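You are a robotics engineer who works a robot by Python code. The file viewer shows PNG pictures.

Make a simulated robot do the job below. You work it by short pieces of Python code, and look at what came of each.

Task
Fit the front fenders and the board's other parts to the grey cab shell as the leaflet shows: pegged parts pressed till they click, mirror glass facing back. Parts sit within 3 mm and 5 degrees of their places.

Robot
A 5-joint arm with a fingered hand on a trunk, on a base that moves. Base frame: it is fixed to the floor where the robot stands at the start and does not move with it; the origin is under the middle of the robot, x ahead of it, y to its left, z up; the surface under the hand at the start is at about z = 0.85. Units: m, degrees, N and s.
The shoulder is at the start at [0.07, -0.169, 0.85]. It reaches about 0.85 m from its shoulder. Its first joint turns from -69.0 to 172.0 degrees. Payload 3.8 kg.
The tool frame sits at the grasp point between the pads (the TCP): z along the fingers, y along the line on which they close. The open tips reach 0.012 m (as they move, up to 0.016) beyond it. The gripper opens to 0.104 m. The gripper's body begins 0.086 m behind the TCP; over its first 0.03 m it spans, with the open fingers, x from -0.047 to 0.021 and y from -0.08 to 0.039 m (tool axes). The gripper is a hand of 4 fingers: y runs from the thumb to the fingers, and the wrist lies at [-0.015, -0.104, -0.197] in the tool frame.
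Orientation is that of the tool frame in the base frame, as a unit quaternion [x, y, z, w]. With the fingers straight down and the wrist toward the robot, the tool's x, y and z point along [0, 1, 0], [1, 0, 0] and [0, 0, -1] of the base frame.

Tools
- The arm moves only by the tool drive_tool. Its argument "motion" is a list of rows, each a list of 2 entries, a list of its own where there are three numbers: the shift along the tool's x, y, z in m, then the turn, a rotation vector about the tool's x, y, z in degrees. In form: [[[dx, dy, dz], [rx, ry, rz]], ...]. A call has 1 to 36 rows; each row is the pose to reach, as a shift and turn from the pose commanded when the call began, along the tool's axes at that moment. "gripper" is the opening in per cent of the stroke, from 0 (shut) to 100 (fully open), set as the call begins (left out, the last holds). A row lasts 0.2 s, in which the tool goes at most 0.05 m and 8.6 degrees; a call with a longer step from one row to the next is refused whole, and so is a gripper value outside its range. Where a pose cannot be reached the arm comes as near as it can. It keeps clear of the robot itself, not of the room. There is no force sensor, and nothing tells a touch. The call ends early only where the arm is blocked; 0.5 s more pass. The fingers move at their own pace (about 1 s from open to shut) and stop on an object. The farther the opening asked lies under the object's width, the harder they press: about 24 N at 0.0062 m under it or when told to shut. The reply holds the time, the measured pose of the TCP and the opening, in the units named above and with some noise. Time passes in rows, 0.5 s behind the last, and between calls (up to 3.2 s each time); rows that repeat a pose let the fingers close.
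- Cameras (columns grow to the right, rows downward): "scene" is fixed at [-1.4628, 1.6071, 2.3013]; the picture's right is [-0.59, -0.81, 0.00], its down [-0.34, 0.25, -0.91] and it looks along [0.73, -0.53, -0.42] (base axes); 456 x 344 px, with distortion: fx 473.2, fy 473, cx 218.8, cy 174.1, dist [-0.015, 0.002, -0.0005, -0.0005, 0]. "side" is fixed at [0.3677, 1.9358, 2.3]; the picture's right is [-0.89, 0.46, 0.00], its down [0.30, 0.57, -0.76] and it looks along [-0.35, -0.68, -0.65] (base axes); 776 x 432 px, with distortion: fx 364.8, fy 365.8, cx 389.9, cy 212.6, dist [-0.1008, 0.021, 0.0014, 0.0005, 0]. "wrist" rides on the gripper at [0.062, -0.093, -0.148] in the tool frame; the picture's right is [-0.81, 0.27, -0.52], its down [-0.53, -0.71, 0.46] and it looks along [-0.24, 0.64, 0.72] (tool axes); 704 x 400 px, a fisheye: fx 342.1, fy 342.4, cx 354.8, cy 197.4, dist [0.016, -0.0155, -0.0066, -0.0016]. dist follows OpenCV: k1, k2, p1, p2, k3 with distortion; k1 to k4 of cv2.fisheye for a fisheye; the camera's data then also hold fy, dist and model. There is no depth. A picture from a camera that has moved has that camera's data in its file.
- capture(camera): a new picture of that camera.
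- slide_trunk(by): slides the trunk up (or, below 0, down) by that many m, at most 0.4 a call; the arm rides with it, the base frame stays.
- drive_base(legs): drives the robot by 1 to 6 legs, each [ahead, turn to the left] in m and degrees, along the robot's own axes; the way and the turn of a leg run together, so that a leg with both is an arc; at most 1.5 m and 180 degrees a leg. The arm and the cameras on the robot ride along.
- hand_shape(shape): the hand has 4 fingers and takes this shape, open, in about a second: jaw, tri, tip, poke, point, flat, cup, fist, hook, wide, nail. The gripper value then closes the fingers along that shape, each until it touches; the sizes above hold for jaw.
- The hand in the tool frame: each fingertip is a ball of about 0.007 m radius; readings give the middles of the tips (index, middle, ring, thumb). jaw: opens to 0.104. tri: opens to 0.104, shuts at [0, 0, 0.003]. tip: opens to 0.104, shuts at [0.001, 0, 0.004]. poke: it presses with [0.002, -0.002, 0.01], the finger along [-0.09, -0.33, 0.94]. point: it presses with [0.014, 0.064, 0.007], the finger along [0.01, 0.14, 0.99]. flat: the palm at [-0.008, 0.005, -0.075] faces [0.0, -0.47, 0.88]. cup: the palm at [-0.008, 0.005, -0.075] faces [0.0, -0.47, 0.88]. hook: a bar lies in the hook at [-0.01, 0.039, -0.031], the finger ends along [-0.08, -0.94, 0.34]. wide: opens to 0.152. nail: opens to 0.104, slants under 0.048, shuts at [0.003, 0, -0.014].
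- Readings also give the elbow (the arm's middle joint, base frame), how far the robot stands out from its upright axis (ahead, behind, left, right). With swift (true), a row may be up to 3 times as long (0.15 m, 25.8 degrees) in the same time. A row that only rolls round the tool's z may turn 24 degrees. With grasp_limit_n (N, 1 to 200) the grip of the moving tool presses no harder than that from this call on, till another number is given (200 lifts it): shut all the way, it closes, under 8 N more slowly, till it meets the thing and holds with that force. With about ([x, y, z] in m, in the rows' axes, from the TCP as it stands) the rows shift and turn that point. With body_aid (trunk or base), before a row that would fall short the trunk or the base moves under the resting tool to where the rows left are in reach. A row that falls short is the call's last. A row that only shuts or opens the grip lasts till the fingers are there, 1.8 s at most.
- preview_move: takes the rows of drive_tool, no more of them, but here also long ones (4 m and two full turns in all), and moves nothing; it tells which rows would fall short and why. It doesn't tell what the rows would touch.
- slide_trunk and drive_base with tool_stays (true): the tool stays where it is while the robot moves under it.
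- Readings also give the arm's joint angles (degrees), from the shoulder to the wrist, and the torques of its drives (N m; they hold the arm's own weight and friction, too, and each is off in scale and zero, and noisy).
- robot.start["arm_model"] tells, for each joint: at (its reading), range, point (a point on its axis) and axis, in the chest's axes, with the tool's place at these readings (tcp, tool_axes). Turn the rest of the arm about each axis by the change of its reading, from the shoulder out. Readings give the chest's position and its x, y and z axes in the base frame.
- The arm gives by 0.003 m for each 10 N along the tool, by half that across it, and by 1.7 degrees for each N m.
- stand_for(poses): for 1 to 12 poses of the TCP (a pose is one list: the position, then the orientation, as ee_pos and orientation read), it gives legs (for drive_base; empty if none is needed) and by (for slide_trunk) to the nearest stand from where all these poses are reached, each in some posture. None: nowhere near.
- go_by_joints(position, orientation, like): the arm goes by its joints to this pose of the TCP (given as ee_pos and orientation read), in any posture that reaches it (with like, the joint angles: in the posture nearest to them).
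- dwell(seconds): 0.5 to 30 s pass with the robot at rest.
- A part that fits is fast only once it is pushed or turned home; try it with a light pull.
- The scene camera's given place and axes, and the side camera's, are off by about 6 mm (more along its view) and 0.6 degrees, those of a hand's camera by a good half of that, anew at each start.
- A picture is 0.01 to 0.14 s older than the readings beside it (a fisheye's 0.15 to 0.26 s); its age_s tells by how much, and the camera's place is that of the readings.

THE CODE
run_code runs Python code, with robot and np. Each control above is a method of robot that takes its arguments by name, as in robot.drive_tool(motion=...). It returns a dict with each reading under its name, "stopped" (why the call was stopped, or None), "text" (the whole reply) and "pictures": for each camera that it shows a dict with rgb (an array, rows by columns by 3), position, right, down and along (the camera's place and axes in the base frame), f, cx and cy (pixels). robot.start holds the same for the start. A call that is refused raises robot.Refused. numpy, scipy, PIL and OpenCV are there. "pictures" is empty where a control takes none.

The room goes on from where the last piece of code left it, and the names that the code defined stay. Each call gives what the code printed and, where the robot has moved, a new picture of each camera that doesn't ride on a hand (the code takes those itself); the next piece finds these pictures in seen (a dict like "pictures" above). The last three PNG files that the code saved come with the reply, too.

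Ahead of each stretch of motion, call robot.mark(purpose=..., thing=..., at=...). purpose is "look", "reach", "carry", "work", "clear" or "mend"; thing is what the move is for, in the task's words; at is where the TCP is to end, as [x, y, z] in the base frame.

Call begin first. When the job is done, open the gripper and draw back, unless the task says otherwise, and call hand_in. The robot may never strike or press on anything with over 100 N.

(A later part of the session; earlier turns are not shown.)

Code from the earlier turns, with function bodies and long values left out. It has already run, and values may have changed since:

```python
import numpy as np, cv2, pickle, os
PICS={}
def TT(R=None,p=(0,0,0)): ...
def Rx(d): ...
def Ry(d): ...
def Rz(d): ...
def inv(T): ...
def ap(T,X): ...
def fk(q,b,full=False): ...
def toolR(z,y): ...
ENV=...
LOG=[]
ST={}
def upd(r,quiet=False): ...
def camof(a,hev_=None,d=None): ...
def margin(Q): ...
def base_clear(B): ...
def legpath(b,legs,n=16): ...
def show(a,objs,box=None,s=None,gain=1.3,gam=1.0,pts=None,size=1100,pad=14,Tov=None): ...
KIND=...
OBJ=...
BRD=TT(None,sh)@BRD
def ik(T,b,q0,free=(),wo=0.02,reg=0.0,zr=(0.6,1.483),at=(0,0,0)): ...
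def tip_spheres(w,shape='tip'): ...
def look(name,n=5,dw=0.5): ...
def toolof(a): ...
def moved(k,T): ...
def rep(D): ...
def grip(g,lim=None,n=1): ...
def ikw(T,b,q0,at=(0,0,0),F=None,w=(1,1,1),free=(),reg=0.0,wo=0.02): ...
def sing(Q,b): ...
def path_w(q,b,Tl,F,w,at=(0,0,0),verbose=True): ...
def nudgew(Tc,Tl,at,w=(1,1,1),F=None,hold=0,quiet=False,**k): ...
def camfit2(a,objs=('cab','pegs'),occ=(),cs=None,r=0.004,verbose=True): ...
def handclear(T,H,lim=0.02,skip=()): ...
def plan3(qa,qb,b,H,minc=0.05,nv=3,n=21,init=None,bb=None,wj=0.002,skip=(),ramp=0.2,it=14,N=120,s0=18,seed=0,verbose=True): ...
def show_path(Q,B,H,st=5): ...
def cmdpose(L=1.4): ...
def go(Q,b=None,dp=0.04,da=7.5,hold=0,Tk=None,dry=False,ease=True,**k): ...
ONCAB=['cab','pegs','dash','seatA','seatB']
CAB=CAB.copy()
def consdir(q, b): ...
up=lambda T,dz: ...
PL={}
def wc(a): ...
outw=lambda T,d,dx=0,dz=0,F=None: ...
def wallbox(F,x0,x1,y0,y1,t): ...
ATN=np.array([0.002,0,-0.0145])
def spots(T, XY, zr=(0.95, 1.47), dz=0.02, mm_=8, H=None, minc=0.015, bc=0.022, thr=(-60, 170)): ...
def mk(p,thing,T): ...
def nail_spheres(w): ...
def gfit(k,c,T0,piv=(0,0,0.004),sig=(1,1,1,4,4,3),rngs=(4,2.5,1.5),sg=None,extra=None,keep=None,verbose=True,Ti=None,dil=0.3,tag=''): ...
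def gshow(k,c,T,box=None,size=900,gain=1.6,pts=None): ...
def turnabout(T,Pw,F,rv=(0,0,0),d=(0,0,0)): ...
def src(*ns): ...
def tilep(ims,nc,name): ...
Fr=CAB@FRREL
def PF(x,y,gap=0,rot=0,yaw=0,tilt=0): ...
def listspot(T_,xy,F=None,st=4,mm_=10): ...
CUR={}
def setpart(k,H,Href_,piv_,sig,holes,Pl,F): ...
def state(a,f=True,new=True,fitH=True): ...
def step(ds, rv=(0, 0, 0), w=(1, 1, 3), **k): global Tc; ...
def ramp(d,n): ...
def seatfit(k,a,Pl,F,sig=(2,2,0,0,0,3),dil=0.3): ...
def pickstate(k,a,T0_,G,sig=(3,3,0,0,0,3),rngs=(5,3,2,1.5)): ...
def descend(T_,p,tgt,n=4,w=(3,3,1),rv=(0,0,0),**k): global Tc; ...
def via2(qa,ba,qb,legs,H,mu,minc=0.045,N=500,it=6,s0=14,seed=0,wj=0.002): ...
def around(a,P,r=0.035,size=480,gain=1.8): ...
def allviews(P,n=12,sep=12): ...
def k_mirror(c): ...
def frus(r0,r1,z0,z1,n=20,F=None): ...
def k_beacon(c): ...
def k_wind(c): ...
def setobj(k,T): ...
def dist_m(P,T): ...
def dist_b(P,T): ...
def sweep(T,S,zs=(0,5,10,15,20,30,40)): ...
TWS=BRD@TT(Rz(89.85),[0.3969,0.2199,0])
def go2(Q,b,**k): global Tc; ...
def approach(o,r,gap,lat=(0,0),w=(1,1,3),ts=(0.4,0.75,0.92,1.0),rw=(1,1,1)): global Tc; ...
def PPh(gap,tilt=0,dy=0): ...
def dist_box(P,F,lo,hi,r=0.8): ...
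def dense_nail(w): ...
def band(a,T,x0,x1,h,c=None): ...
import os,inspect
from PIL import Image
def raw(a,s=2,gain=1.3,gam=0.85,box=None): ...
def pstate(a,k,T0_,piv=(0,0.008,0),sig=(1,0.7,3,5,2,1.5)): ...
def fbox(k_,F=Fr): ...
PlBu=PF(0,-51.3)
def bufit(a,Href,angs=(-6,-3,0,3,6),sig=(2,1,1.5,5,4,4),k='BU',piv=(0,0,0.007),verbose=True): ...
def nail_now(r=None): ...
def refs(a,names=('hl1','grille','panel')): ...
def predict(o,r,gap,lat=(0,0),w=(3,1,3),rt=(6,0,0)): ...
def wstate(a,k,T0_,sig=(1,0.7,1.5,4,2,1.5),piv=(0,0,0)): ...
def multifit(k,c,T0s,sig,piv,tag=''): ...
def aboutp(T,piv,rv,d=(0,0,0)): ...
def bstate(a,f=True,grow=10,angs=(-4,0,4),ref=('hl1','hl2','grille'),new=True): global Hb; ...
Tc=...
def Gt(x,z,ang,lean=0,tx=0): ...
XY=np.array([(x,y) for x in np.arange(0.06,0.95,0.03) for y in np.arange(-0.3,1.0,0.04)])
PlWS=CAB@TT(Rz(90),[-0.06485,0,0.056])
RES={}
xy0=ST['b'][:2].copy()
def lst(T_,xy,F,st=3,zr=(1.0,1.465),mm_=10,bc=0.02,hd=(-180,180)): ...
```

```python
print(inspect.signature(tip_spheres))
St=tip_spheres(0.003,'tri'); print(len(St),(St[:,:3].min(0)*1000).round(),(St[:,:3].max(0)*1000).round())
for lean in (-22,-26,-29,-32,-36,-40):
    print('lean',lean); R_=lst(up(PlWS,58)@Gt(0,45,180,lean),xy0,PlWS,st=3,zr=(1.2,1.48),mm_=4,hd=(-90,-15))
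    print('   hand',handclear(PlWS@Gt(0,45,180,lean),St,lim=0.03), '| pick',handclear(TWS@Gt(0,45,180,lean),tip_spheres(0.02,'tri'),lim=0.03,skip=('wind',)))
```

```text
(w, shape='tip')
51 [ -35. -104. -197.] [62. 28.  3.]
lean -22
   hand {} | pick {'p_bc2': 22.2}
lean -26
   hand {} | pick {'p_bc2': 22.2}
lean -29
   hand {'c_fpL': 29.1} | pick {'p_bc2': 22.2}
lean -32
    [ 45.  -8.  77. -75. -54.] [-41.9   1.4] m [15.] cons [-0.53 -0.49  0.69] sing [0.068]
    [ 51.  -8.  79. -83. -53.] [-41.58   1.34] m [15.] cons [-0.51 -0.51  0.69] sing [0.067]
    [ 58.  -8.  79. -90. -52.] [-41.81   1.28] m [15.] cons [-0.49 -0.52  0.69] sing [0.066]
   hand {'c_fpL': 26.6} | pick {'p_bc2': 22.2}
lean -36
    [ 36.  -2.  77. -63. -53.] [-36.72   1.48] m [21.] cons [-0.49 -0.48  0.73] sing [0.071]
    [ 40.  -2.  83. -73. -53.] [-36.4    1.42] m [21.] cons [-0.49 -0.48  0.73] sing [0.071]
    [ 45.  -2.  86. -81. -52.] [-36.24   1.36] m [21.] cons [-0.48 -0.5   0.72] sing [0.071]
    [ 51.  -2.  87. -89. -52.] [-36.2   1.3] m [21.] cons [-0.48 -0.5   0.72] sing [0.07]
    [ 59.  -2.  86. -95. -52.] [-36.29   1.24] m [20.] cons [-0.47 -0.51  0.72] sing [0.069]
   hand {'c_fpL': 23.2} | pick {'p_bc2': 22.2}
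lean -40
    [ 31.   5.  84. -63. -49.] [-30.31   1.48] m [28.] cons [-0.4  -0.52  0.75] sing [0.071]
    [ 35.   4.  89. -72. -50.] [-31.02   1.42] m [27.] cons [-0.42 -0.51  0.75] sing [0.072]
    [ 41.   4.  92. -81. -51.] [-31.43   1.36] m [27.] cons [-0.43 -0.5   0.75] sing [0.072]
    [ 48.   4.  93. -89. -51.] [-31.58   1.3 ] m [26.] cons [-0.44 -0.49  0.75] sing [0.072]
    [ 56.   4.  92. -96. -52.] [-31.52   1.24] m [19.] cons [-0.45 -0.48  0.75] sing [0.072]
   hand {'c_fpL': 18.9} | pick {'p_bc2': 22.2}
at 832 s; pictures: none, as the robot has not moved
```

```python
print(KIND['cab'][1])
ims=[]
for a,P in (('w290',(-65,-65,112)),('w294',(-65,-65,112)),('w283',(-65,-65,112)),('w284',(-65,65,112))):
    ims.append(around(a,ap(CAB,np.array(P)/1000),r=0.025,size=600,gain=2.0))
tilep(ims,2,'a.png')
print(allviews(ap(CAB,np.array([-65,62,112])/1000),n=12)); print(allviews(ap(CAB,np.array([-65,-62,112])/1000),n=12))
```

```text
{'hw': np.float64(74.7884651885586), 'hl': np.float64(69.87535125270787), 'ts': np.float64(5.938780357280531), 'tr': np.float64(5.837903344708576), 'tf': np.float64(9.944474550707817), 'zs': np.float64(55.82677151696141), 'zt': np.float64(112.00088660952328), 'zb': np.float64(-63.520520969300534), 'rpx': np.float64(13.78403811552161), 'rpy': np.float64(14.677460070752407), 'fpx': np.float64(13.780532490568003), 'fpy': np.float64(9.665269905524339), 'rib': np.float64(5.014319436413658), 'r1': np.float64(2.8974270960412856), 'r2': np.float64(6.805923632489762), 'zw0': np.float64(69.95636997557968), 'zw1': np.float64(102.76850348855022), 'bx0': np.float64(-69.93374270754093), 'bx1': np.float64(-56.12235411854485), 'by': np.float64(103.56699315084242), 'bz0': np.float64(58.98538561014977), 'bz1': np.float64(64.2094697460853), 'a0': np.float64(-53.57409232232593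), 'a1': np.float64(-19.306594209159854), 'a2': np.float64(28.9639894747483), 'a3': np.float64(60.66690620402331), 'zb2': np.float64(-62.35880234603516)}
['w64', 'w60', 'w66', 'w121', 'w226', 'w7', 'w54', 'w156', 'w12']
['w287', 'w6', 'w60', 'w66', 'w260', 'w7b', 'w62', 'w5', 'w54', 'w228', 'w156', 'w8']
at 832 s; pictures: a.png
```

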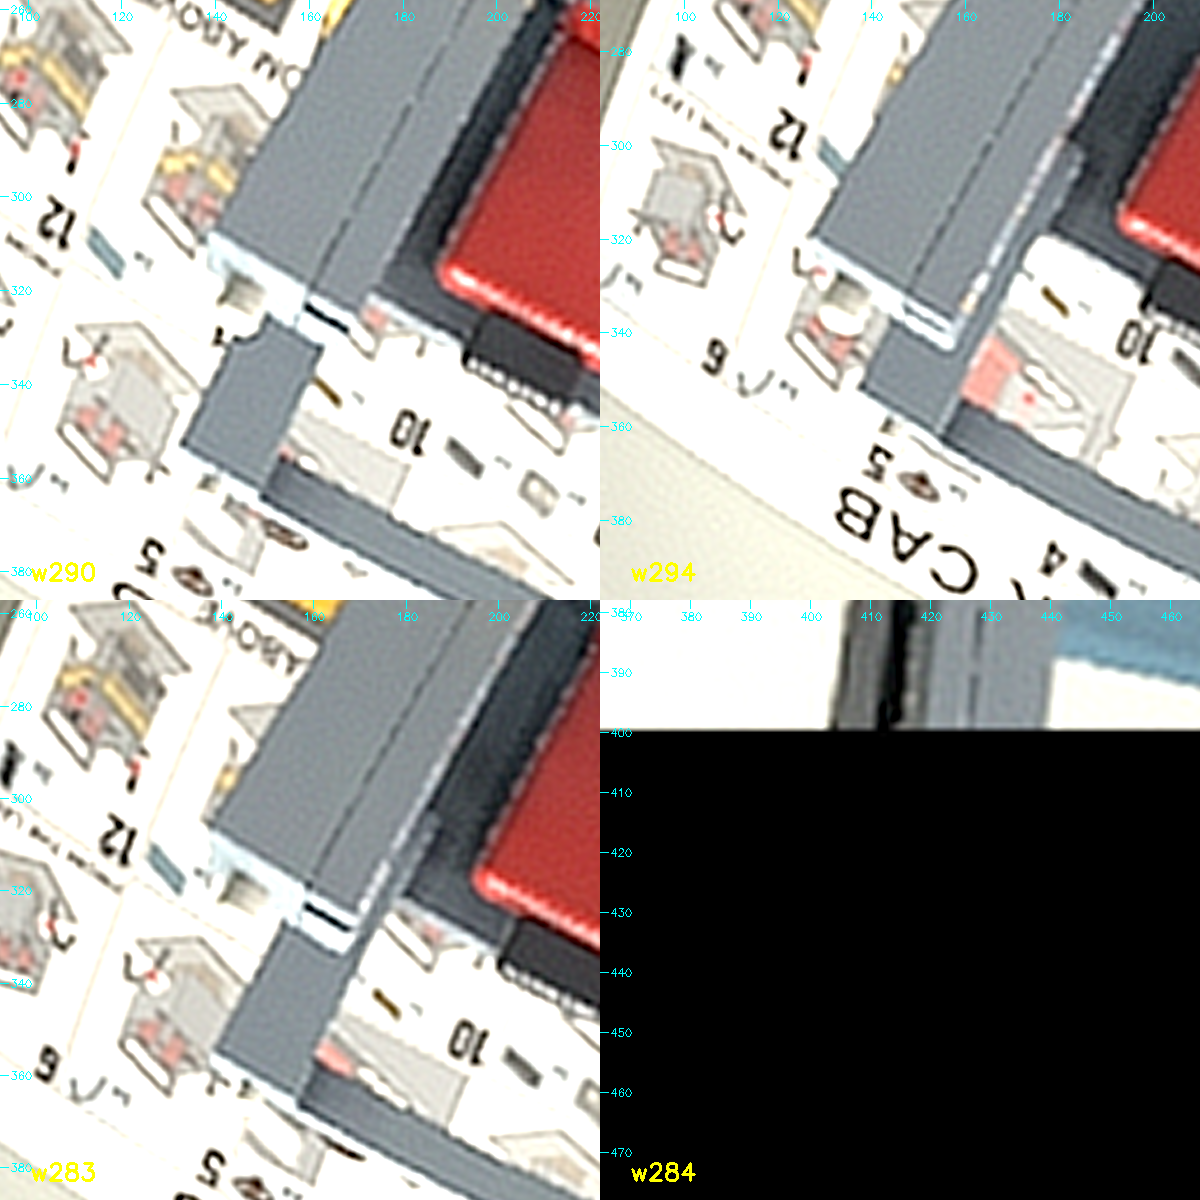

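```python
LEAN=-35; Gw=Gt(0,42,180,LEAN); Tpk=TWS@Gw
R_=lst(Tpk,xy0,TWS,st=1,hd=(0,80))
print('place'); R2=lst(up(PlWS,60)@Gw,xy0,PlWS,st=2,zr=(1.2,1.48),mm_=4,hd=(-90,-15))
import dis
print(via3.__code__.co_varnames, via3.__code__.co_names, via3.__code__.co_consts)
```

```text
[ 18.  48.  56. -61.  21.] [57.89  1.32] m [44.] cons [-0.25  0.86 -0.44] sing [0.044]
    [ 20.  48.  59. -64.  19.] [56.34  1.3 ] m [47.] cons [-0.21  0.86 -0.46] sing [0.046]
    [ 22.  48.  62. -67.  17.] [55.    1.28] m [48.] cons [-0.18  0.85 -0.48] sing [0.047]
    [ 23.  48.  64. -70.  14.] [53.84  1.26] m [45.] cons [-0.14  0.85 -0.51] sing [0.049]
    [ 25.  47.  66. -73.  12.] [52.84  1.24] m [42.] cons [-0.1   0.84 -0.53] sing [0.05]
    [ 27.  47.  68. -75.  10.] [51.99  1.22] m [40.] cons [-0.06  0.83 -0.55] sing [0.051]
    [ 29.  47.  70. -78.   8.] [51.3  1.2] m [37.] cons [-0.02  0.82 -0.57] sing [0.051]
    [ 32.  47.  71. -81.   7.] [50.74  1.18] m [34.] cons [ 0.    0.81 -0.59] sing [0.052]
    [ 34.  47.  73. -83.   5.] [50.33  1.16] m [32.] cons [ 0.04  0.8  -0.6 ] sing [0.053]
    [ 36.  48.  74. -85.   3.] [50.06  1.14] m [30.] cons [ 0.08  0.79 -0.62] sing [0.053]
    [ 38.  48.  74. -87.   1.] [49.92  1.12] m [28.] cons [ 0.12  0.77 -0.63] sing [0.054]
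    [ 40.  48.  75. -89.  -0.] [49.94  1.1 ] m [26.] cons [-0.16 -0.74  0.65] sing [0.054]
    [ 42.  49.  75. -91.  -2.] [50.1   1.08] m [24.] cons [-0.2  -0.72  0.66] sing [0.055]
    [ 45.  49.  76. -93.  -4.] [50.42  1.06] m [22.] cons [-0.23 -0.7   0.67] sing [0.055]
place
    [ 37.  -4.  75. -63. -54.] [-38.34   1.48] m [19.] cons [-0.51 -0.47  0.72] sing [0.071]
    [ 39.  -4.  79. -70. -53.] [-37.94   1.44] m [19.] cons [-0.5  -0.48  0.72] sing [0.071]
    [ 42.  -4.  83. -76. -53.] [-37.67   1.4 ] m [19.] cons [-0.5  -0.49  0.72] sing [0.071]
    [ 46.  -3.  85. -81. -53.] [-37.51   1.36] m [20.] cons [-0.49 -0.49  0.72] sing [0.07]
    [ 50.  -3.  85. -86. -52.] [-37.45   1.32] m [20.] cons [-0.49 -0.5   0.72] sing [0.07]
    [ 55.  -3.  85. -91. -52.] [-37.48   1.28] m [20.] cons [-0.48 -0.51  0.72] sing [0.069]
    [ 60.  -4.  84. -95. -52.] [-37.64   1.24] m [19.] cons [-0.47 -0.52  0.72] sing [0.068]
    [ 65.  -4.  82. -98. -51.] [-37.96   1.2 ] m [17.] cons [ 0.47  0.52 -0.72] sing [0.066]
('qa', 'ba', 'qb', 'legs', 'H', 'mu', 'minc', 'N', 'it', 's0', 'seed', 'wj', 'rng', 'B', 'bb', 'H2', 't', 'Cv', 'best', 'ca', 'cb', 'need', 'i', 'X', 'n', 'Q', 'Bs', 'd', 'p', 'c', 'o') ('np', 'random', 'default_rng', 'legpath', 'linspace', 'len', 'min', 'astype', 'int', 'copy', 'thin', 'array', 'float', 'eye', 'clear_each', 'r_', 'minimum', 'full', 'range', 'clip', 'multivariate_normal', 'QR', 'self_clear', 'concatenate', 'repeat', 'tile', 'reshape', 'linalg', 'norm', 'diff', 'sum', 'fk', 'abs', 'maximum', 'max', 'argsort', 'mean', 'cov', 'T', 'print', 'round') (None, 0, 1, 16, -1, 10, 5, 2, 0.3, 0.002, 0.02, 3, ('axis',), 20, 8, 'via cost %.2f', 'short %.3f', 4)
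at 832 s; pictures: none, as the robot has not moved
```

```python
b0=ST['bb'].copy(); q0=ik(Tc,b0,ST['q'],at=CUR['at'])[0]
Q1=path_w(q0,b0,[outw(Tc,d,0,dz,Fr) for d,dz in ((4,0),(12,0),(28,3),(50,14))],Fr,(0.3,0.3,0.3),at=CUR['at']); print(Q1.round(0))
Hs=nail_spheres(0.023)
legs=[[0,50.7-b0[2]]]; bpk=np.r_[b0[:2],50.7,1.175]
qpk,bpk2,e1,e2=ikw(Tpk,bpk,np.array([32,47,71,-81,7.]),F=TWS,w=(3,0.3,3)); print(qpk,e1,e2)
out=via3(Q1[-1],b0,qpk,legs,Hs,(Q1[-1]+qpk)/2,minc=0.045)
print(type(out), [getattr(x,'shape',x) for x in out] if isinstance(out,tuple) else out)
```

```text
end q [ -33.8   70.1   63.8   47.9 -120.1] mm 0.00 deg [ 2.51 14.31 -4.84]
[[ -30.   68.   77.   19. -119.]
 [ -31.   68.   76.   21. -119.]
 [ -32.   69.   74.   26. -119.]
 [ -33.   70.   70.   35. -119.]
 [ -34.   70.   64.   48. -120.]]
[ 32.6481  47.5469  71.4584 -81.3405   5.5134] 1.508923653679389e-05 [-0.0001  0.2126 -0.0016]
via cost 2.57 [-36.  56.  97.  43. -96.] short 0.032 [ 0.6   -0.05   0.956] [0.705 0.38  0.956]
<class 'numpy.ndarray'> [-36.2585  55.6665  96.6525  42.5748 -95.6226]
at 832 s; pictures: none, as the robot has not moved
```

```python
cands=[]
for mu in ([-20,55,110,20,-80],[0,50,110,-20,-50],[20,48,110,-60,-20],[30,47,105,-80,0],[-10,70,100,20,-90]):
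    v=via3(Q1[-1],b0,qpk,legs,Hs,np.array(mu,float),minc=0.045,s0=12); cands.append(v)
```

```text
via cost 2.26 [-34.  61.  99.  55. -76.] short 0.011 [ 0.601 -0.016  1.015] [0.68  0.402 1.015]
via cost 2.59 [-27.  50. 110.  22. -53.] short 0.027 [ 0.664 -0.008  0.992] [0.715 0.456 0.992]
via cost 2.89 [-19.  54. 117. -82. -54.] short 0.053 [ 0.565 -0.248  0.935] [0.834 0.225 0.935]
via cost 2.95 [-24.  60. 114. -76.   8.] short 0.055 [ 0.544 -0.263  0.901] [0.831 0.199 0.901]
via cost 2.23 [ -32.   60.   89.   47. -112.] short 0.018 [ 0.622 -0.086  0.982] [0.747 0.373 0.982]
at 832 s; pictures: none, as the robot has not moved
```

```python
for zp in (1.06,1.04):
    bpk=np.r_[b0[:2],50.7,zp]
    qpk,_,e1,e2=ikw(Tpk,bpk,np.array([45,49,76,-93,-4.]),F=TWS,w=(3,0.3,3)); print(zp,qpk.round(1),e1,e2.round(2),margin(qpk[None]))
    Bl=legpath(b0,legs); show_path(np.tile(qpk,(len(Bl),1)),Bl,Hs,st=4)
res=plan3(Q1[-1],qpk,b0,Hs,minc=0.045)
show_path(res,np.tile(b0,(len(res),1)),Hs,st=4)
Bt=np.tile(bpk,(6,1)); Bt[:,3]=np.linspace(1.288,zp,6); show_path(np.tile(qpk,(6,1)),Bt,tip_spheres(0.02,'tri'),st=1)
print(base_clear(Bl))
```

```text
1.06 [ 45.3  49.9  75.  -93.3  -4.3] 1.8040978791982628e-05 [ 0.   0.2 -0. ] [21.6921]
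[[ 45.     50.     75.    -93.     -4.      0.705  -0.363   1.129   0.044]
 [ 45.     50.     75.    -93.     -4.      0.838  -0.227   1.129   0.049]
 [ 45.     50.     75.    -93.     -4.      0.936  -0.065   1.129   0.097]
 [ 45.     50.     75.    -93.     -4.      0.995   0.115   1.129   0.102]]
len 0.71 {'c_rear': 0.0451, 'c_rpL': 0.049, 'c_rpR': 0.0484, 'c_fpR': 0.0442} self 0.149 margin 22
1.04 [ 48.4  50.1  74.7 -95.   -6.1] 5.666473041240456e-05 [-0.   -0.6   0.01] [20.0083]
[[ 48.     50.     75.    -95.     -6.      0.705  -0.363   1.149   0.064]
 [ 48.     50.     75.    -95.     -6.      0.838  -0.227   1.149   0.068]
 [ 48.     50.     75.    -95.     -6.      0.936  -0.065   1.149   0.107]
 [ 48.     50.     75.    -95.     -6.      0.995   0.115   1.149   0.099]]
len 0.71 {} self 0.150 margin 20
plan cost 0.99 len 0.50 (direct 0.25) minclear 0.027 mid 0.048 margin 20 self 0.150
[[ -34.      70.      64.      48.    -120.       0.606   -0.278    0.94     0.027]
 [ -34.      77.      57.      39.    -115.       0.619   -0.373    0.964    0.048]
 [ -30.      80.      55.      27.    -107.       0.645   -0.438    1.006    0.059]
 [ -23.      80.      57.      13.     -96.       0.667   -0.482    1.051    0.055]
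 [ -13.      78.      61.      -3.     -84.       0.68    -0.51     1.089    0.054]
 [  -2.      74.      66.     -21.     -70.       0.683   -0.519    1.118    0.057]
 [  10.      69.      71.     -39.     -56.       0.682   -0.509    1.135    0.049]
 [  21.      63.      75.     -57.     -42.       0.681   -0.482    1.143    0.054]
 [  32.      58.      77.     -73.     -29.       0.684   -0.442    1.146    0.066]
 [  41.      54.      77.     -87.     -17.       0.692   -0.399    1.149    0.063]
 [  48.      50.      75.     -95.      -6.       0.705   -0.363    1.149    0.064]]
len 0.50 {'bench': 0.0274, 'c_floor': 0.0553, 'c_front': 0.0513, 'c_plate': 0.0522, 'c_sideR': 0.0585, 'c_fpR': 0.048, 'c_brkR': 0.0517, 'a_F1a': 0.0556, 'a_hl2': 0.0462, 'a_grille': 0.0518, 'a_panel': 0.0514, 'a_bumper': 0.045} self 0.150 margin 20
[[ 48.     50.     75.    -95.     -6.      1.011   0.257   1.149   0.083]
 [ 48.     50.     75.    -95.     -6.      1.011   0.257   1.099   0.083]
 [ 48.     50.     75.    -95.     -6.      1.011   0.257   1.05    0.083]
 [ 48.     50.     75.    -95.     -6.      1.011   0.257   1.      0.076]
 [ 48.     50.     75.    -95.     -6.      1.011   0.257   0.951   0.028]
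 [ 48.     50.     75.    -95.     -6.      1.011   0.257   0.901   0.006]]
len 0.25 {'bench': 0.0127, 'board': 0.0061, 'wind': 0.0068, 'p_roof': 0.03, 'p_bc2': 0.0195} self 0.150 margin 20
[0.0313 0.0313 0.0313 0.0313 0.0313 0.0283 0.0251 0.0229 0.0216 0.0213 0.022  0.0236 0.0262 0.0298 0.0313 0.0313]
at 832 s; pictures: none, as the robot has not moved
```

```python
St2=tip_spheres(0.02,'tri')
for zp,hd in ((1.08,50.2),(1.12,50.0),(1.16,50.4),(1.2,51.3),(1.24,52.8)):
    bpk=np.r_[b0[:2],hd,zp]
    qpk,_,e1,e2=ikw(Tpk,bpk,np.array([40,48,75,-88,0.]),F=TWS,w=(3,0.3,3)); print(zp,qpk.round(1),e2.round(2),margin(qpk[None]))
    show_path(np.tile(qpk,(2,1)),np.tile(bpk,(2,1)),St2,st=5)
```

```text
1.08 [ 43.3  49.   74.8 -91.4  -2.7] [ 0.    0.01 -0.  ] [23.5608]
[[ 43.     49.     75.    -91.     -3.      1.011   0.257   0.901   0.007]]
len 0.00 {'bench': 0.0333, 'board': 0.0267, 'wind': 0.0068, 'p_roof': 0.0519, 'p_bc2': 0.0196} self 0.148 margin 24
1.12 [ 38.7  48.1  73.9 -87.4   0.6] [ 0.    0.09 -0.  ] [27.5512]
[[ 39.     48.     74.    -87.      1.      1.011   0.257   0.901   0.007]]
len 0.00 {'bench': 0.037, 'board': 0.0304, 'wind': 0.0068, 'p_bc2': 0.0196} self 0.146 margin 28
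1.16 [ 34.3  47.6  72.3 -83.1   4.1] [-0.    0.18 -0.  ] [31.9222]
[[ 34.     48.     72.    -83.      4.      1.011   0.257   0.901   0.007]]
len 0.00 {'bench': 0.037, 'board': 0.0304, 'wind': 0.0068, 'p_bc2': 0.0196} self 0.145 margin 32
1.2 [ 30.1  47.5  69.8 -78.3   7.8] [-0.    0.18 -0.  ] [36.696]
[[ 30.     47.     70.    -78.      8.      1.011   0.257   0.901   0.007]]
len 0.00 {'bench': 0.037, 'board': 0.0304, 'wind': 0.0068, 'p_bc2': 0.0196} self 0.145 margin 37
1.24 [ 26.   47.7  66.4 -73.1  11.8] [-0.    0.21 -0.  ] [41.8876]
[[ 26.     48.     66.    -73.     12.      1.011   0.257   0.901   0.007]]
len 0.00 {'bench': 0.037, 'board': 0.0304, 'wind': 0.0068, 'p_bc2': 0.0196} self 0.145 margin 42
at 832 s; pictures: none, as the robot has not moved
```

```python
bpk=np.r_[b0[:2],50.2,1.12]
qpk=ikw(Tpk,bpk,np.array([40,48,75,-88,0.]),F=TWS,w=(3,0.3,3))[0]
bh=b0.copy(); bh[3]=1.366
res=plan3(Q1[-1],qpk,bh,Hs,minc=0.05)
show_path(res,np.tile(bh,(len(res),1)),Hs,st=8)
Bl=legpath(bh,[[0,50.2-b0[2]]]); show_path(np.tile(qpk,(len(Bl),1)),Bl,Hs,st=5)
mk('clear','bumper',fk(Q1[-1],b0))
grip(22.5,20,n=2)
Tc=go(Q1,b0,Tk=Tc,da=7.8)
look('w321'); camfit2('w321',list(CUR['objs']),occ=CUR['occ']); seatfit('BU','w321',PlBu,Fr,sig=(2,4,0,0,0,3)); refs('w321',('hl1','hl2','grille','panel'))
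Tb_=gfit('BU',wc('w321'),PF(0,-52),piv=(0,0,0),sig=(2,2,2,3,2,2),rngs=(4,3,2,1.5)); print(((Tb_[:3,3]-PlBu[:3,3])@Fr[:3,:3]*1000).round(2),rep(inv(PlBu)@Tb_)[1])
Image.fromarray(raw('w321',gain=1.6)).save('a.png')
```

```text
plan cost 0.90 len 0.47 (direct 0.19) minclear 0.047 mid 0.052 margin 28 self 0.146
[[ -34.      70.      64.      48.    -120.       0.606   -0.278    1.017    0.047]
 [ -30.      71.      57.      31.     -99.       0.609   -0.401    1.009    0.064]
 [ -19.      71.      59.       4.     -74.       0.632   -0.491    1.053    0.054]
 [  -3.      68.      66.     -27.     -46.       0.649   -0.513    1.105    0.07 ]
 [  17.      60.      73.     -57.     -20.       0.675   -0.462    1.134    0.06 ]
 [  38.      48.      74.     -87.       1.       0.71    -0.358    1.147    0.063]]
len 0.47 {'c_floor': 0.0586, 'c_front': 0.0513, 'c_fpR': 0.0541, 'c_brkR': 0.0524, 'a_hl2': 0.0559, 'a_grille': 0.0512, 'a_panel': 0.0468} self 0.146 margin 28
[[ 38.     48.     74.    -87.      1.      0.71   -0.358   1.147   0.063]
 [ 38.     48.     74.    -87.      1.      0.869  -0.185   1.147   0.085]
 [ 38.     48.     74.    -87.      1.      0.972   0.025   1.147   0.104]
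 [ 38.     48.     74.    -87.      1.      1.011   0.257   1.147   0.072]]
len 0.71 {} self 0.146 margin 28
grip t 833.3 w 0.0234 tips [0.001, 0.0196, -0.0127] [0.0023, -0.0198, -0.0149] None
rows 2 t 834.5 None q [ -33.8   70.4   63.6   48.1 -120. ] w 0.0234 tq [ 2.81 13.33  2.31  0.56 -0.07] err [ 1.89 -2.08  0.26] []
cam w321 coarse 0.80 [-0.1  0.6  0.5  1.  -2.  -2.5] [460, 305, 0, 23, 39]
w321 if flush: [-1.01 -0.96 -0.  ] [-0.   -0.    0.16]
hl1 OpenCV(4.12.0) /io/opencv/modules/imgproc/src/imgwarp.cpp:1703: error: (-215:Assertion failed) !_map1.empty() in function 'remap'

hl2 w321 if flush: [-0.79 -0.71 -0.  ] [ 0.    0.   -0.84]
grille w321 if flush: [-0.56  0.27 -0.  ] [-0.   -0.    0.39]
panel w321 if flush: [-0.11  0.01  0.  ] [ 0.   -0.   -0.02]
 gfit  n 165 139 med 0.25 0.14 d [ 0.45  0.58  2.23 -0.8  -1.54  0.86] dil [-0.3   0.11 -0.  ] sd [0.38 0.27 0.62 0.61 0.45 0.21]
[ 0.45 -0.12  2.23] [-0.8  -1.54  0.86]
at 835 s; pictures: scene, side, a.png
```

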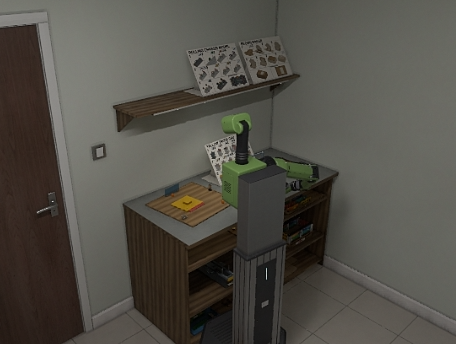

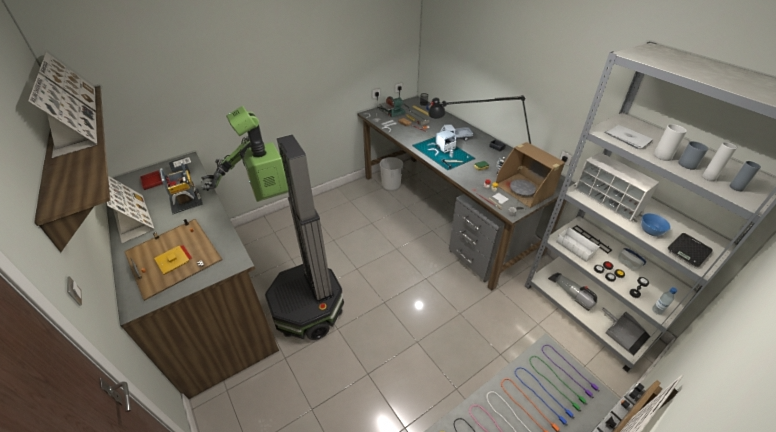

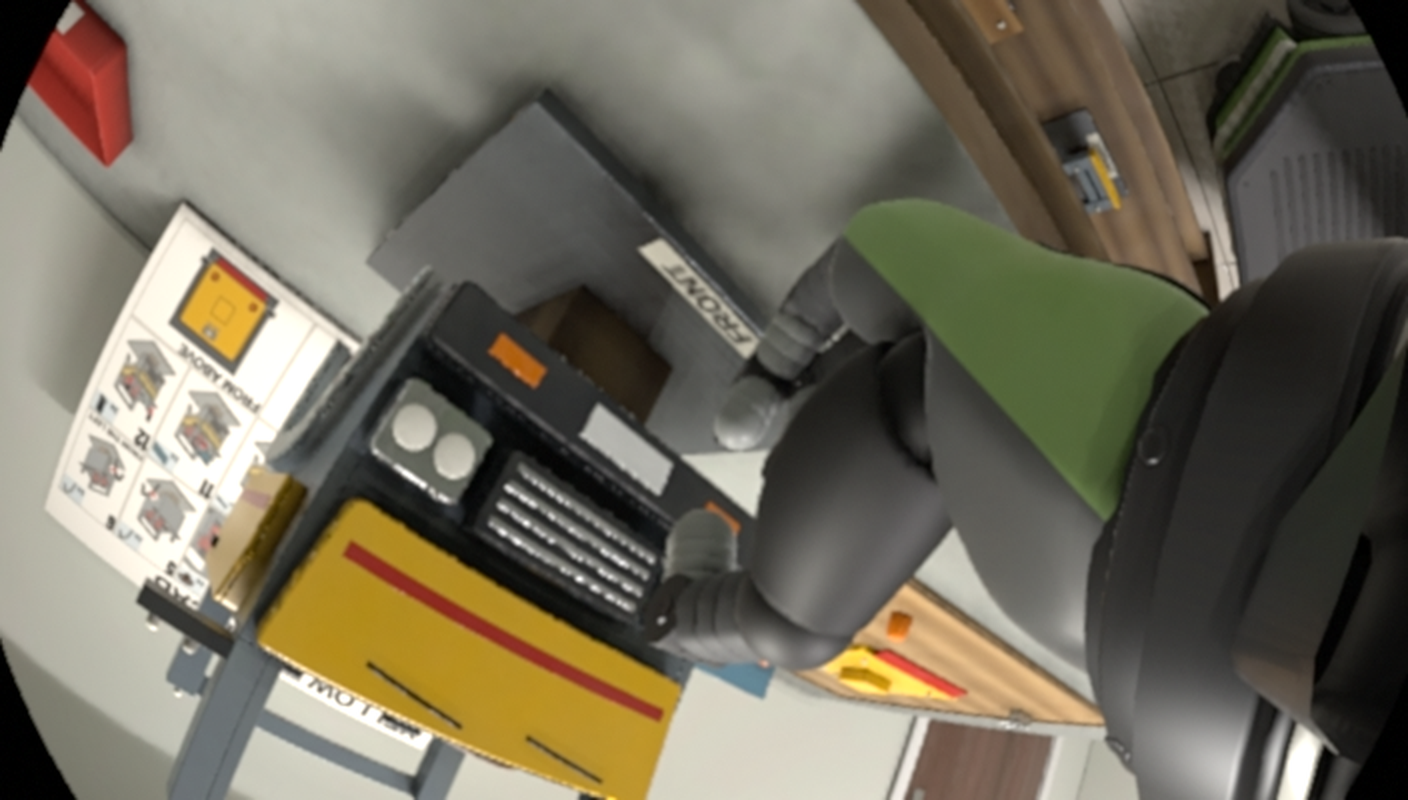

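```python
print(ap(inv(Fr),camof('w321')['position'] if isinstance(camof('w321'),dict) else camof('w321')[:3,3])*1000)
im1=gshow('BU',wc('w321'),PF(0,-51.3),box=(195,125,275,205),size=900,gain=3.0)
im2=raw('w321',s=11.25,gain=3.0,gam=0.8,box=(195,125,275,205))
tilep([im1,im2],2,'a.png')
```

```text
[106.8803  26.7838 190.9838]
at 835 s; pictures: a.png
```

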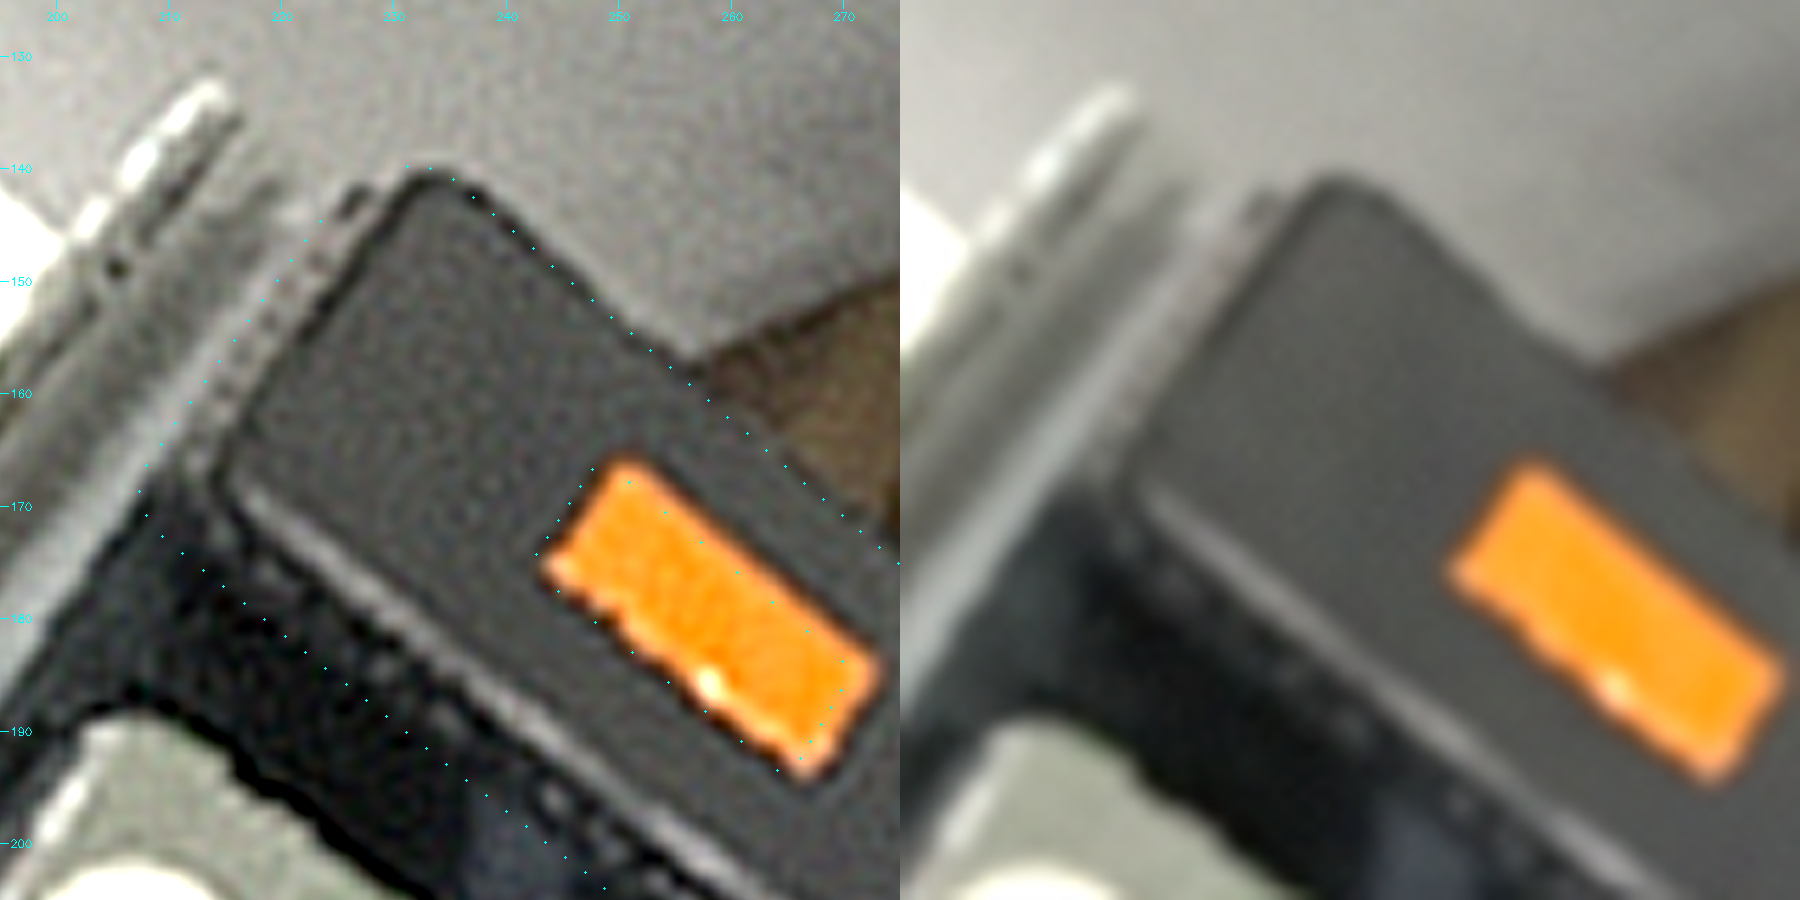

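```python
mk('reach','windscreen',Tpk)
r_=upd(robot.slide_trunk(by=round(1.366-ST['b'][3],4)))
Tc=cmdpose(); ST['bb']=ST['b'].copy()
go2(res,ST['bb'])
r_=upd(robot.drive_base(legs=[[0,round(50.2-ST['b'][2],2)]]))
print(r_['text'][:200])
Tc=cmdpose(); ST['bb']=ST['b'].copy()
look('w322'); Image.fromarray(raw('w322')).save('a.png')
```

```text
t 836.5 stop None tcp [0.6058, -0.2781, 1.0171] q [ -33.8   70.1   63.8   47.8 -120.1] b [0.1882 0.2779 1.083  1.3672] w 0.0234 tq [ 2.56 14.31  1.87  0.85  0.07]
rows 27 t 842.3 None q [ 38.6  48.2  73.9 -87.4   0.9] w 0.0234 tq [12.54 10.62  6.64  0.7   0.08] err [ 0.89  0.82 -1.52] []
t 845.1 stop None tcp [1.0133, 0.2566, 1.149] q [ 38.5  48.3  73.9 -87.3   0.9] b [ 0.1886  0.278  50.1849  1.3676] w 0.0234 tq [12.99 10.22  6.7   0.79  0.05]
t: 845.1
ee_pos: [1.0133, 0.2566, 1.149]
orientation: [0.584, 0.753, -0.184, 0.24]
gripper_width: 0.0234
shape: nail
fingertips: [[0.001, 0.0196, -0.0127], [-0.0099, -0.0046, -0.0473], [-0.0246, -0.00
at 846 s; pictures: scene, side, a.png
```

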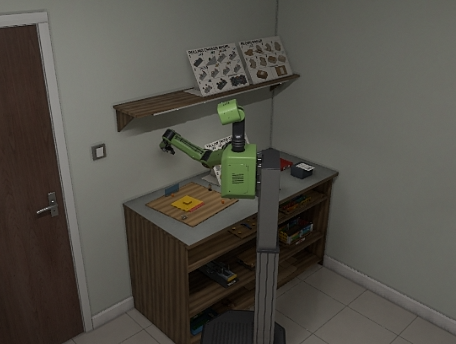

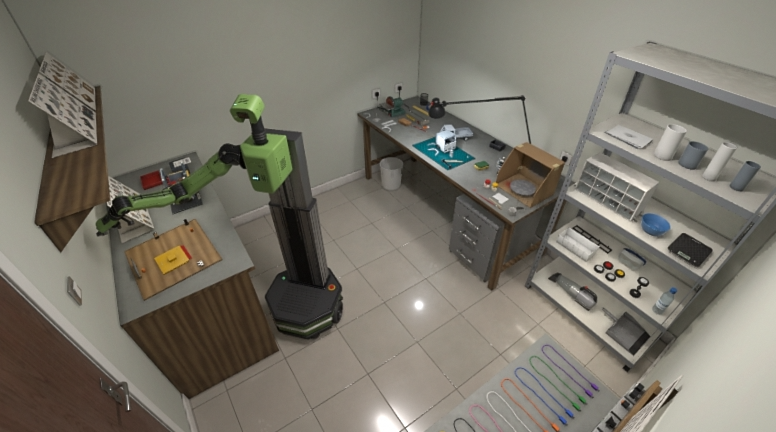

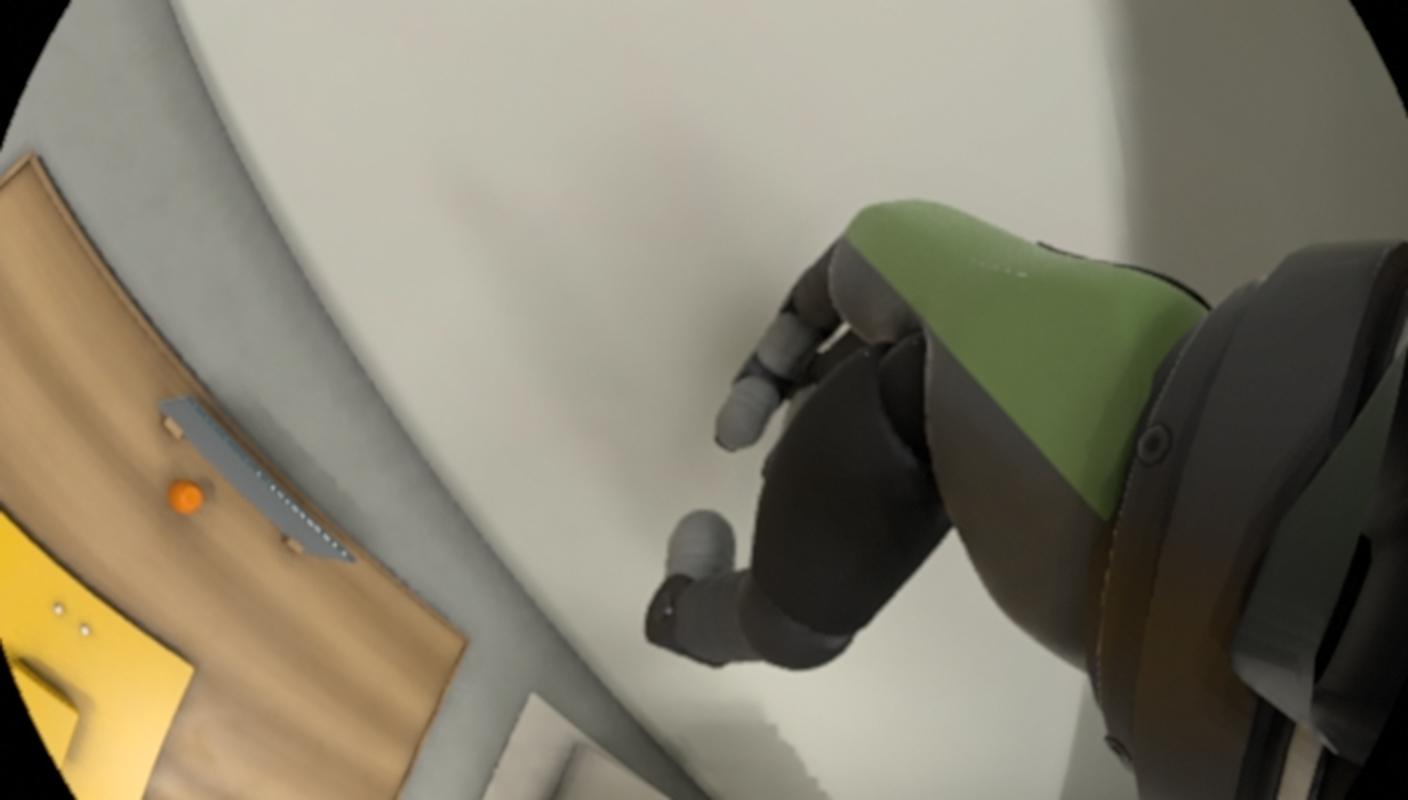

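```python
Bt=np.tile(ST['b'],(3,1)); Bt[:,3]=[1.3,1.2,1.17]; show_path(np.tile(ST['q'],(3,1)),Bt,tip_spheres(0.104,'tri'),st=1)
r_=upd(robot.hand_shape(shape='tri'))
r_=upd(robot.slide_trunk(by=-0.198))
Tc=cmdpose(); ST['bb']=ST['b'].copy()
look('w323'); base_=LOG[-2:]
print(PICS['w323']['shape'],ST['r']['fingertips'])
Image.fromarray(show('w323',['ws','bc2','roof'],size=1400)).save('a.png')
```

```text
[[ 39.     48.     74.    -87.      1.      1.013   0.256   1.082   0.054]
 [ 39.     48.     74.    -87.      1.      1.013   0.256   0.982   0.054]
 [ 39.     48.     74.    -87.      1.      1.013   0.256   0.952   0.054]]
len 0.13 {'wall': 0.054, 'wind': 0.059} self 0.146 margin 28
t 846.5 stop None tcp [1.0133, 0.2569, 1.1488] q [ 38.6  48.3  73.9 -87.3   0.9] b [ 0.1882  0.2782 50.1482  1.3675] w 0.0935 tq [12.22 10.73  7.25  0.77  0.02]
t 849.6 stop None tcp [1.0135, 0.2561, 0.9515] q [ 38.7  48.3  73.9 -87.3   0.7] b [ 0.1886  0.2771 50.1482  1.1699] w 0.0973 tq [12.87 11.1   6.81  0.87  0.05]
tri [[0.0088, 0.0549, 0.003], [-0.0098, 0.0591, 0.0036], [-0.0246, -0.007, -0.0559], [0.0004, -0.0597, 0.0012]]
at 858 s; pictures: scene, side, a.png
```

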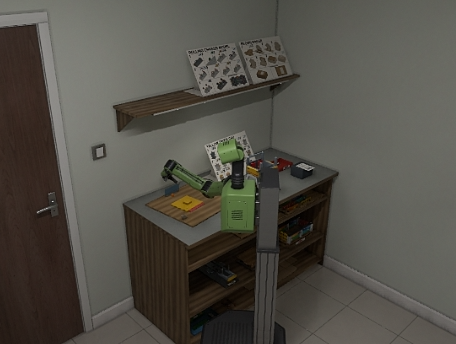

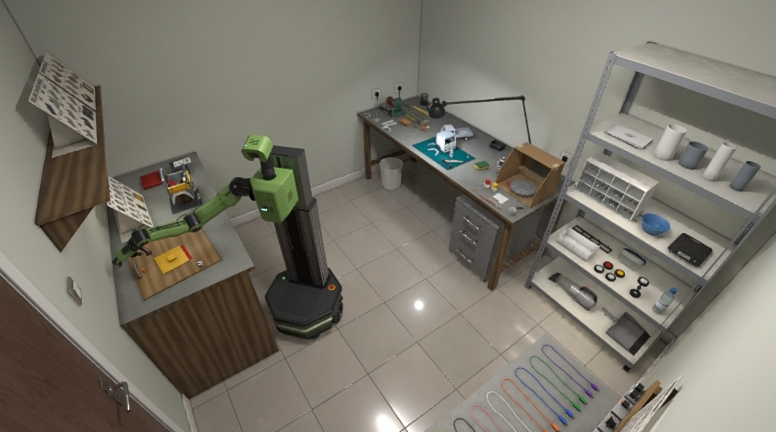

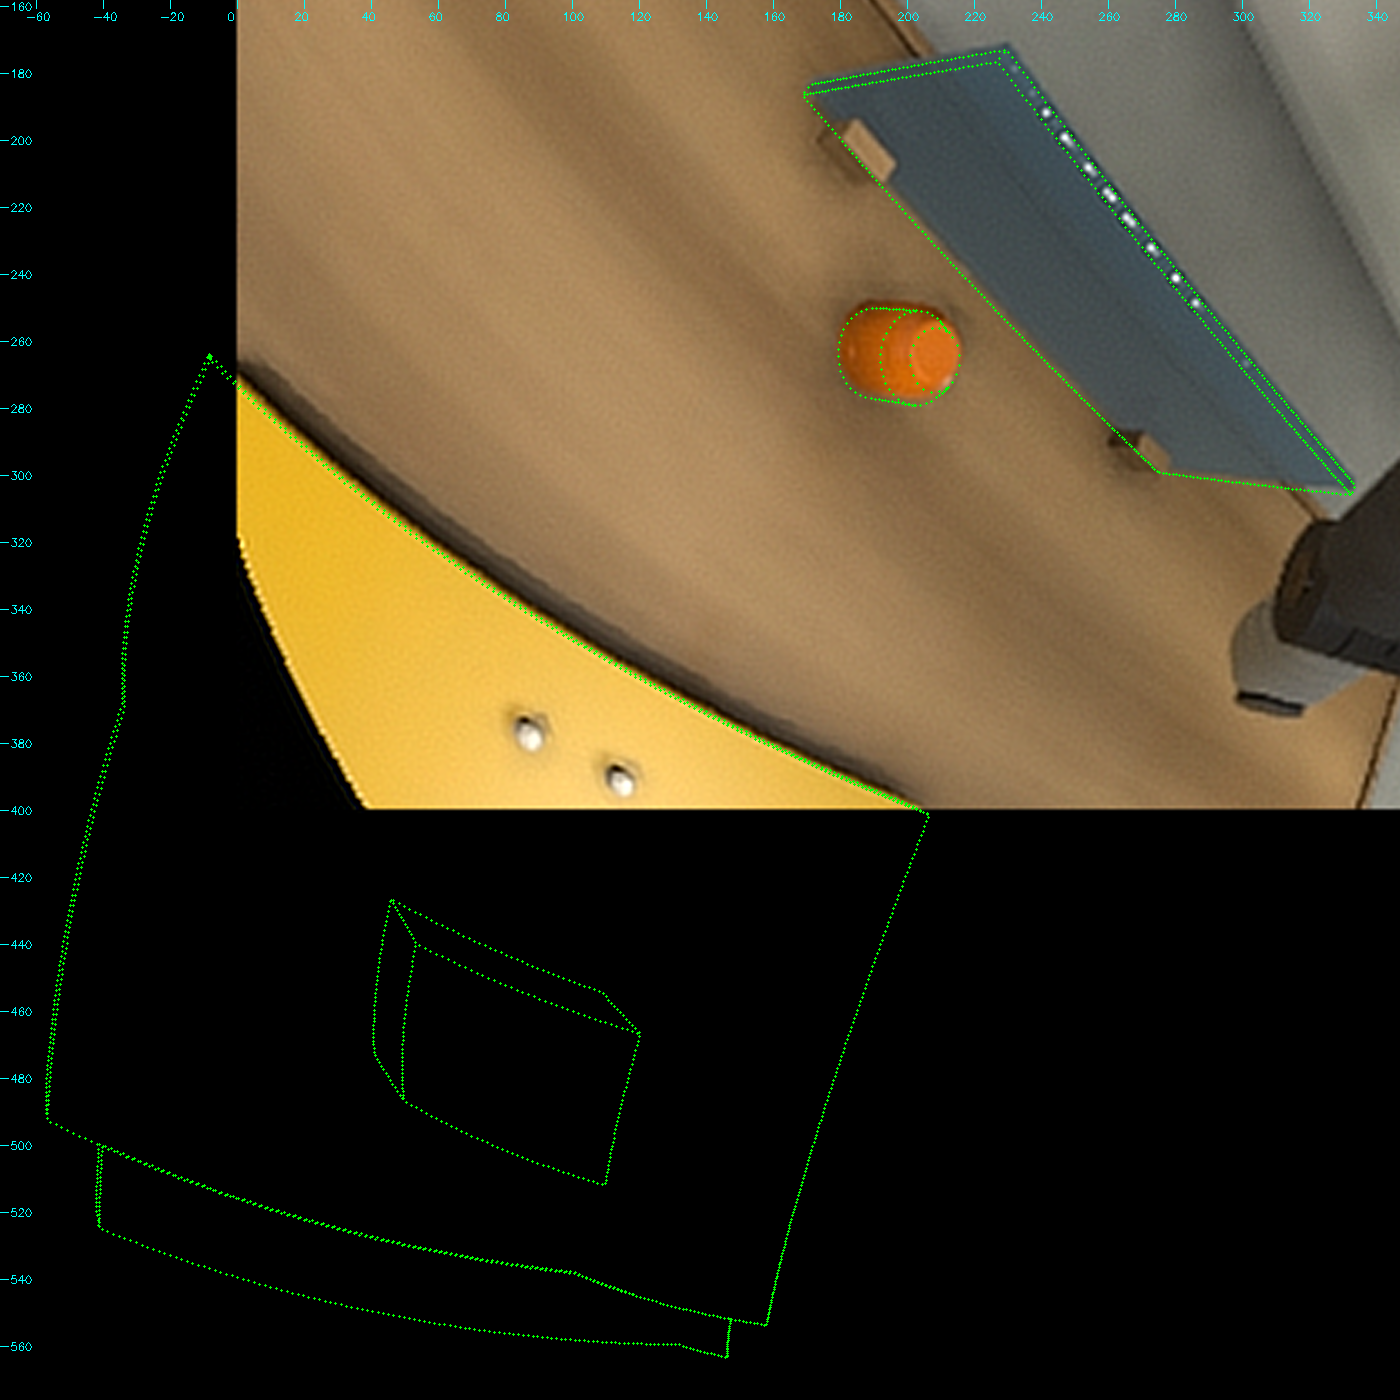

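```python
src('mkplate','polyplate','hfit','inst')
print(PL['BU'][0].shape, type(PL['BU'][3]), len(PL['BU'][3]) if PL['BU'][3] is not None else None)
camfit2('w323',['ws','bc2'])
Hd=inv(TWS)@toolof('w323'); print((ap(Hd,[0,0,0.003])*1000).round(1), rep(Hd@inv(Gw))[1])
```

```text
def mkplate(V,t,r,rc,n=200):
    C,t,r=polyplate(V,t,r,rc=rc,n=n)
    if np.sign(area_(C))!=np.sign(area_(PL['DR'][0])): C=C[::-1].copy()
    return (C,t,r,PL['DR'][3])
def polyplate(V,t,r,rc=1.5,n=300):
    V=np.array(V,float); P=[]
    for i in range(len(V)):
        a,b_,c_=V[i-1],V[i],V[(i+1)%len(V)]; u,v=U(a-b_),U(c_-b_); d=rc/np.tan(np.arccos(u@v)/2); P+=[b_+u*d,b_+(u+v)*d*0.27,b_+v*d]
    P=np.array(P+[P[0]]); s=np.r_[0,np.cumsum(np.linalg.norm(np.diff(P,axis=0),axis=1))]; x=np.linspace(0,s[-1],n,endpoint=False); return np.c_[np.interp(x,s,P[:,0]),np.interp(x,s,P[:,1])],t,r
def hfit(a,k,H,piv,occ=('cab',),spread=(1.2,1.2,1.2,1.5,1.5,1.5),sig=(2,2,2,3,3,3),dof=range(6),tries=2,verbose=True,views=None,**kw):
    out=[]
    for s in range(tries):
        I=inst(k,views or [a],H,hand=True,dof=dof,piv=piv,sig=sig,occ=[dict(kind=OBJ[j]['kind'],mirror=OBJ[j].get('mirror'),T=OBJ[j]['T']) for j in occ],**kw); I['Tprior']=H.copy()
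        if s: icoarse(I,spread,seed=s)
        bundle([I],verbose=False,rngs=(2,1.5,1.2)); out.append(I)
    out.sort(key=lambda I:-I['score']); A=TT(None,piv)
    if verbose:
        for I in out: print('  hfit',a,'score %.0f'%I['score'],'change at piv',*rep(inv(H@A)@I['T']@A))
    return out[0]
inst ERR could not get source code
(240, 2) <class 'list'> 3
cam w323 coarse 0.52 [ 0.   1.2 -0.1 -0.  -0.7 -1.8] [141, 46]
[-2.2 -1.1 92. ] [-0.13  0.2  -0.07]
at 858 s; pictures: none, as the robot has not moved
```

```python
ATT=np.array([0,0,0.003])
def descend2(T_,p,tgt,at,prof=((0.5,0.15),(0.9,0.4),(1,0.65),(1,0.85),(1,0.96),(1,1)),w=(3,0.5,3),rv=(0,0,0),**k):
    global Tc
    Tk=Tc.copy(); d=np.array(tgt)-p; Pp=ap(Tk,at)
    Tc=nudgew(Tc,[turnabout(Tk,Pp,T_,rv=np.array(rv)*u,d=d*[u,u,v]) for u,v in prof],at,w=w,F=T_,**k)
p=ap(Hd,ATT)*1000
descend2(TWS,p,(0,0,42),ATT,rv=(0.13,0,0.07),gripper=17)
look('w324'); camfit2('w324',['ws','bc2'])
Hd=inv(TWS)@toolof('w324'); print((ap(Hd,ATT)*1000).round(1), rep(Hd@inv(Gw))[1], (ap(Hd,np.array(ST['r']['fingertips']))*1000).round(1).tolist())
Image.fromarray(show('w324',['ws','bc2'],size=1300,pad=40)).save('a.png')
```

```text
end q [ 33.8  46.8  71.8 -82.    5. ] mm 0.00 deg [ 0.   -0.87  0.02]
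nudge t 861.6 None w 0.0195 tq [12.61 11.57  6.1   0.71  0.05] []
cam w324 coarse 0.49 [ 0.1  0.6 -0.3 -0.8 -0.3 -1.6] [68, 40]
[ 0.2  0.6 42.4] [-0.06 -0.54 -0.09] [[7.1, -15.5, 37.1], [-7.4, -15.6, 46.7], [13.3, 7.6, 104.9], [1.2, 18.0, 43.8]]
at 862 s; pictures: scene, side, a.png
```

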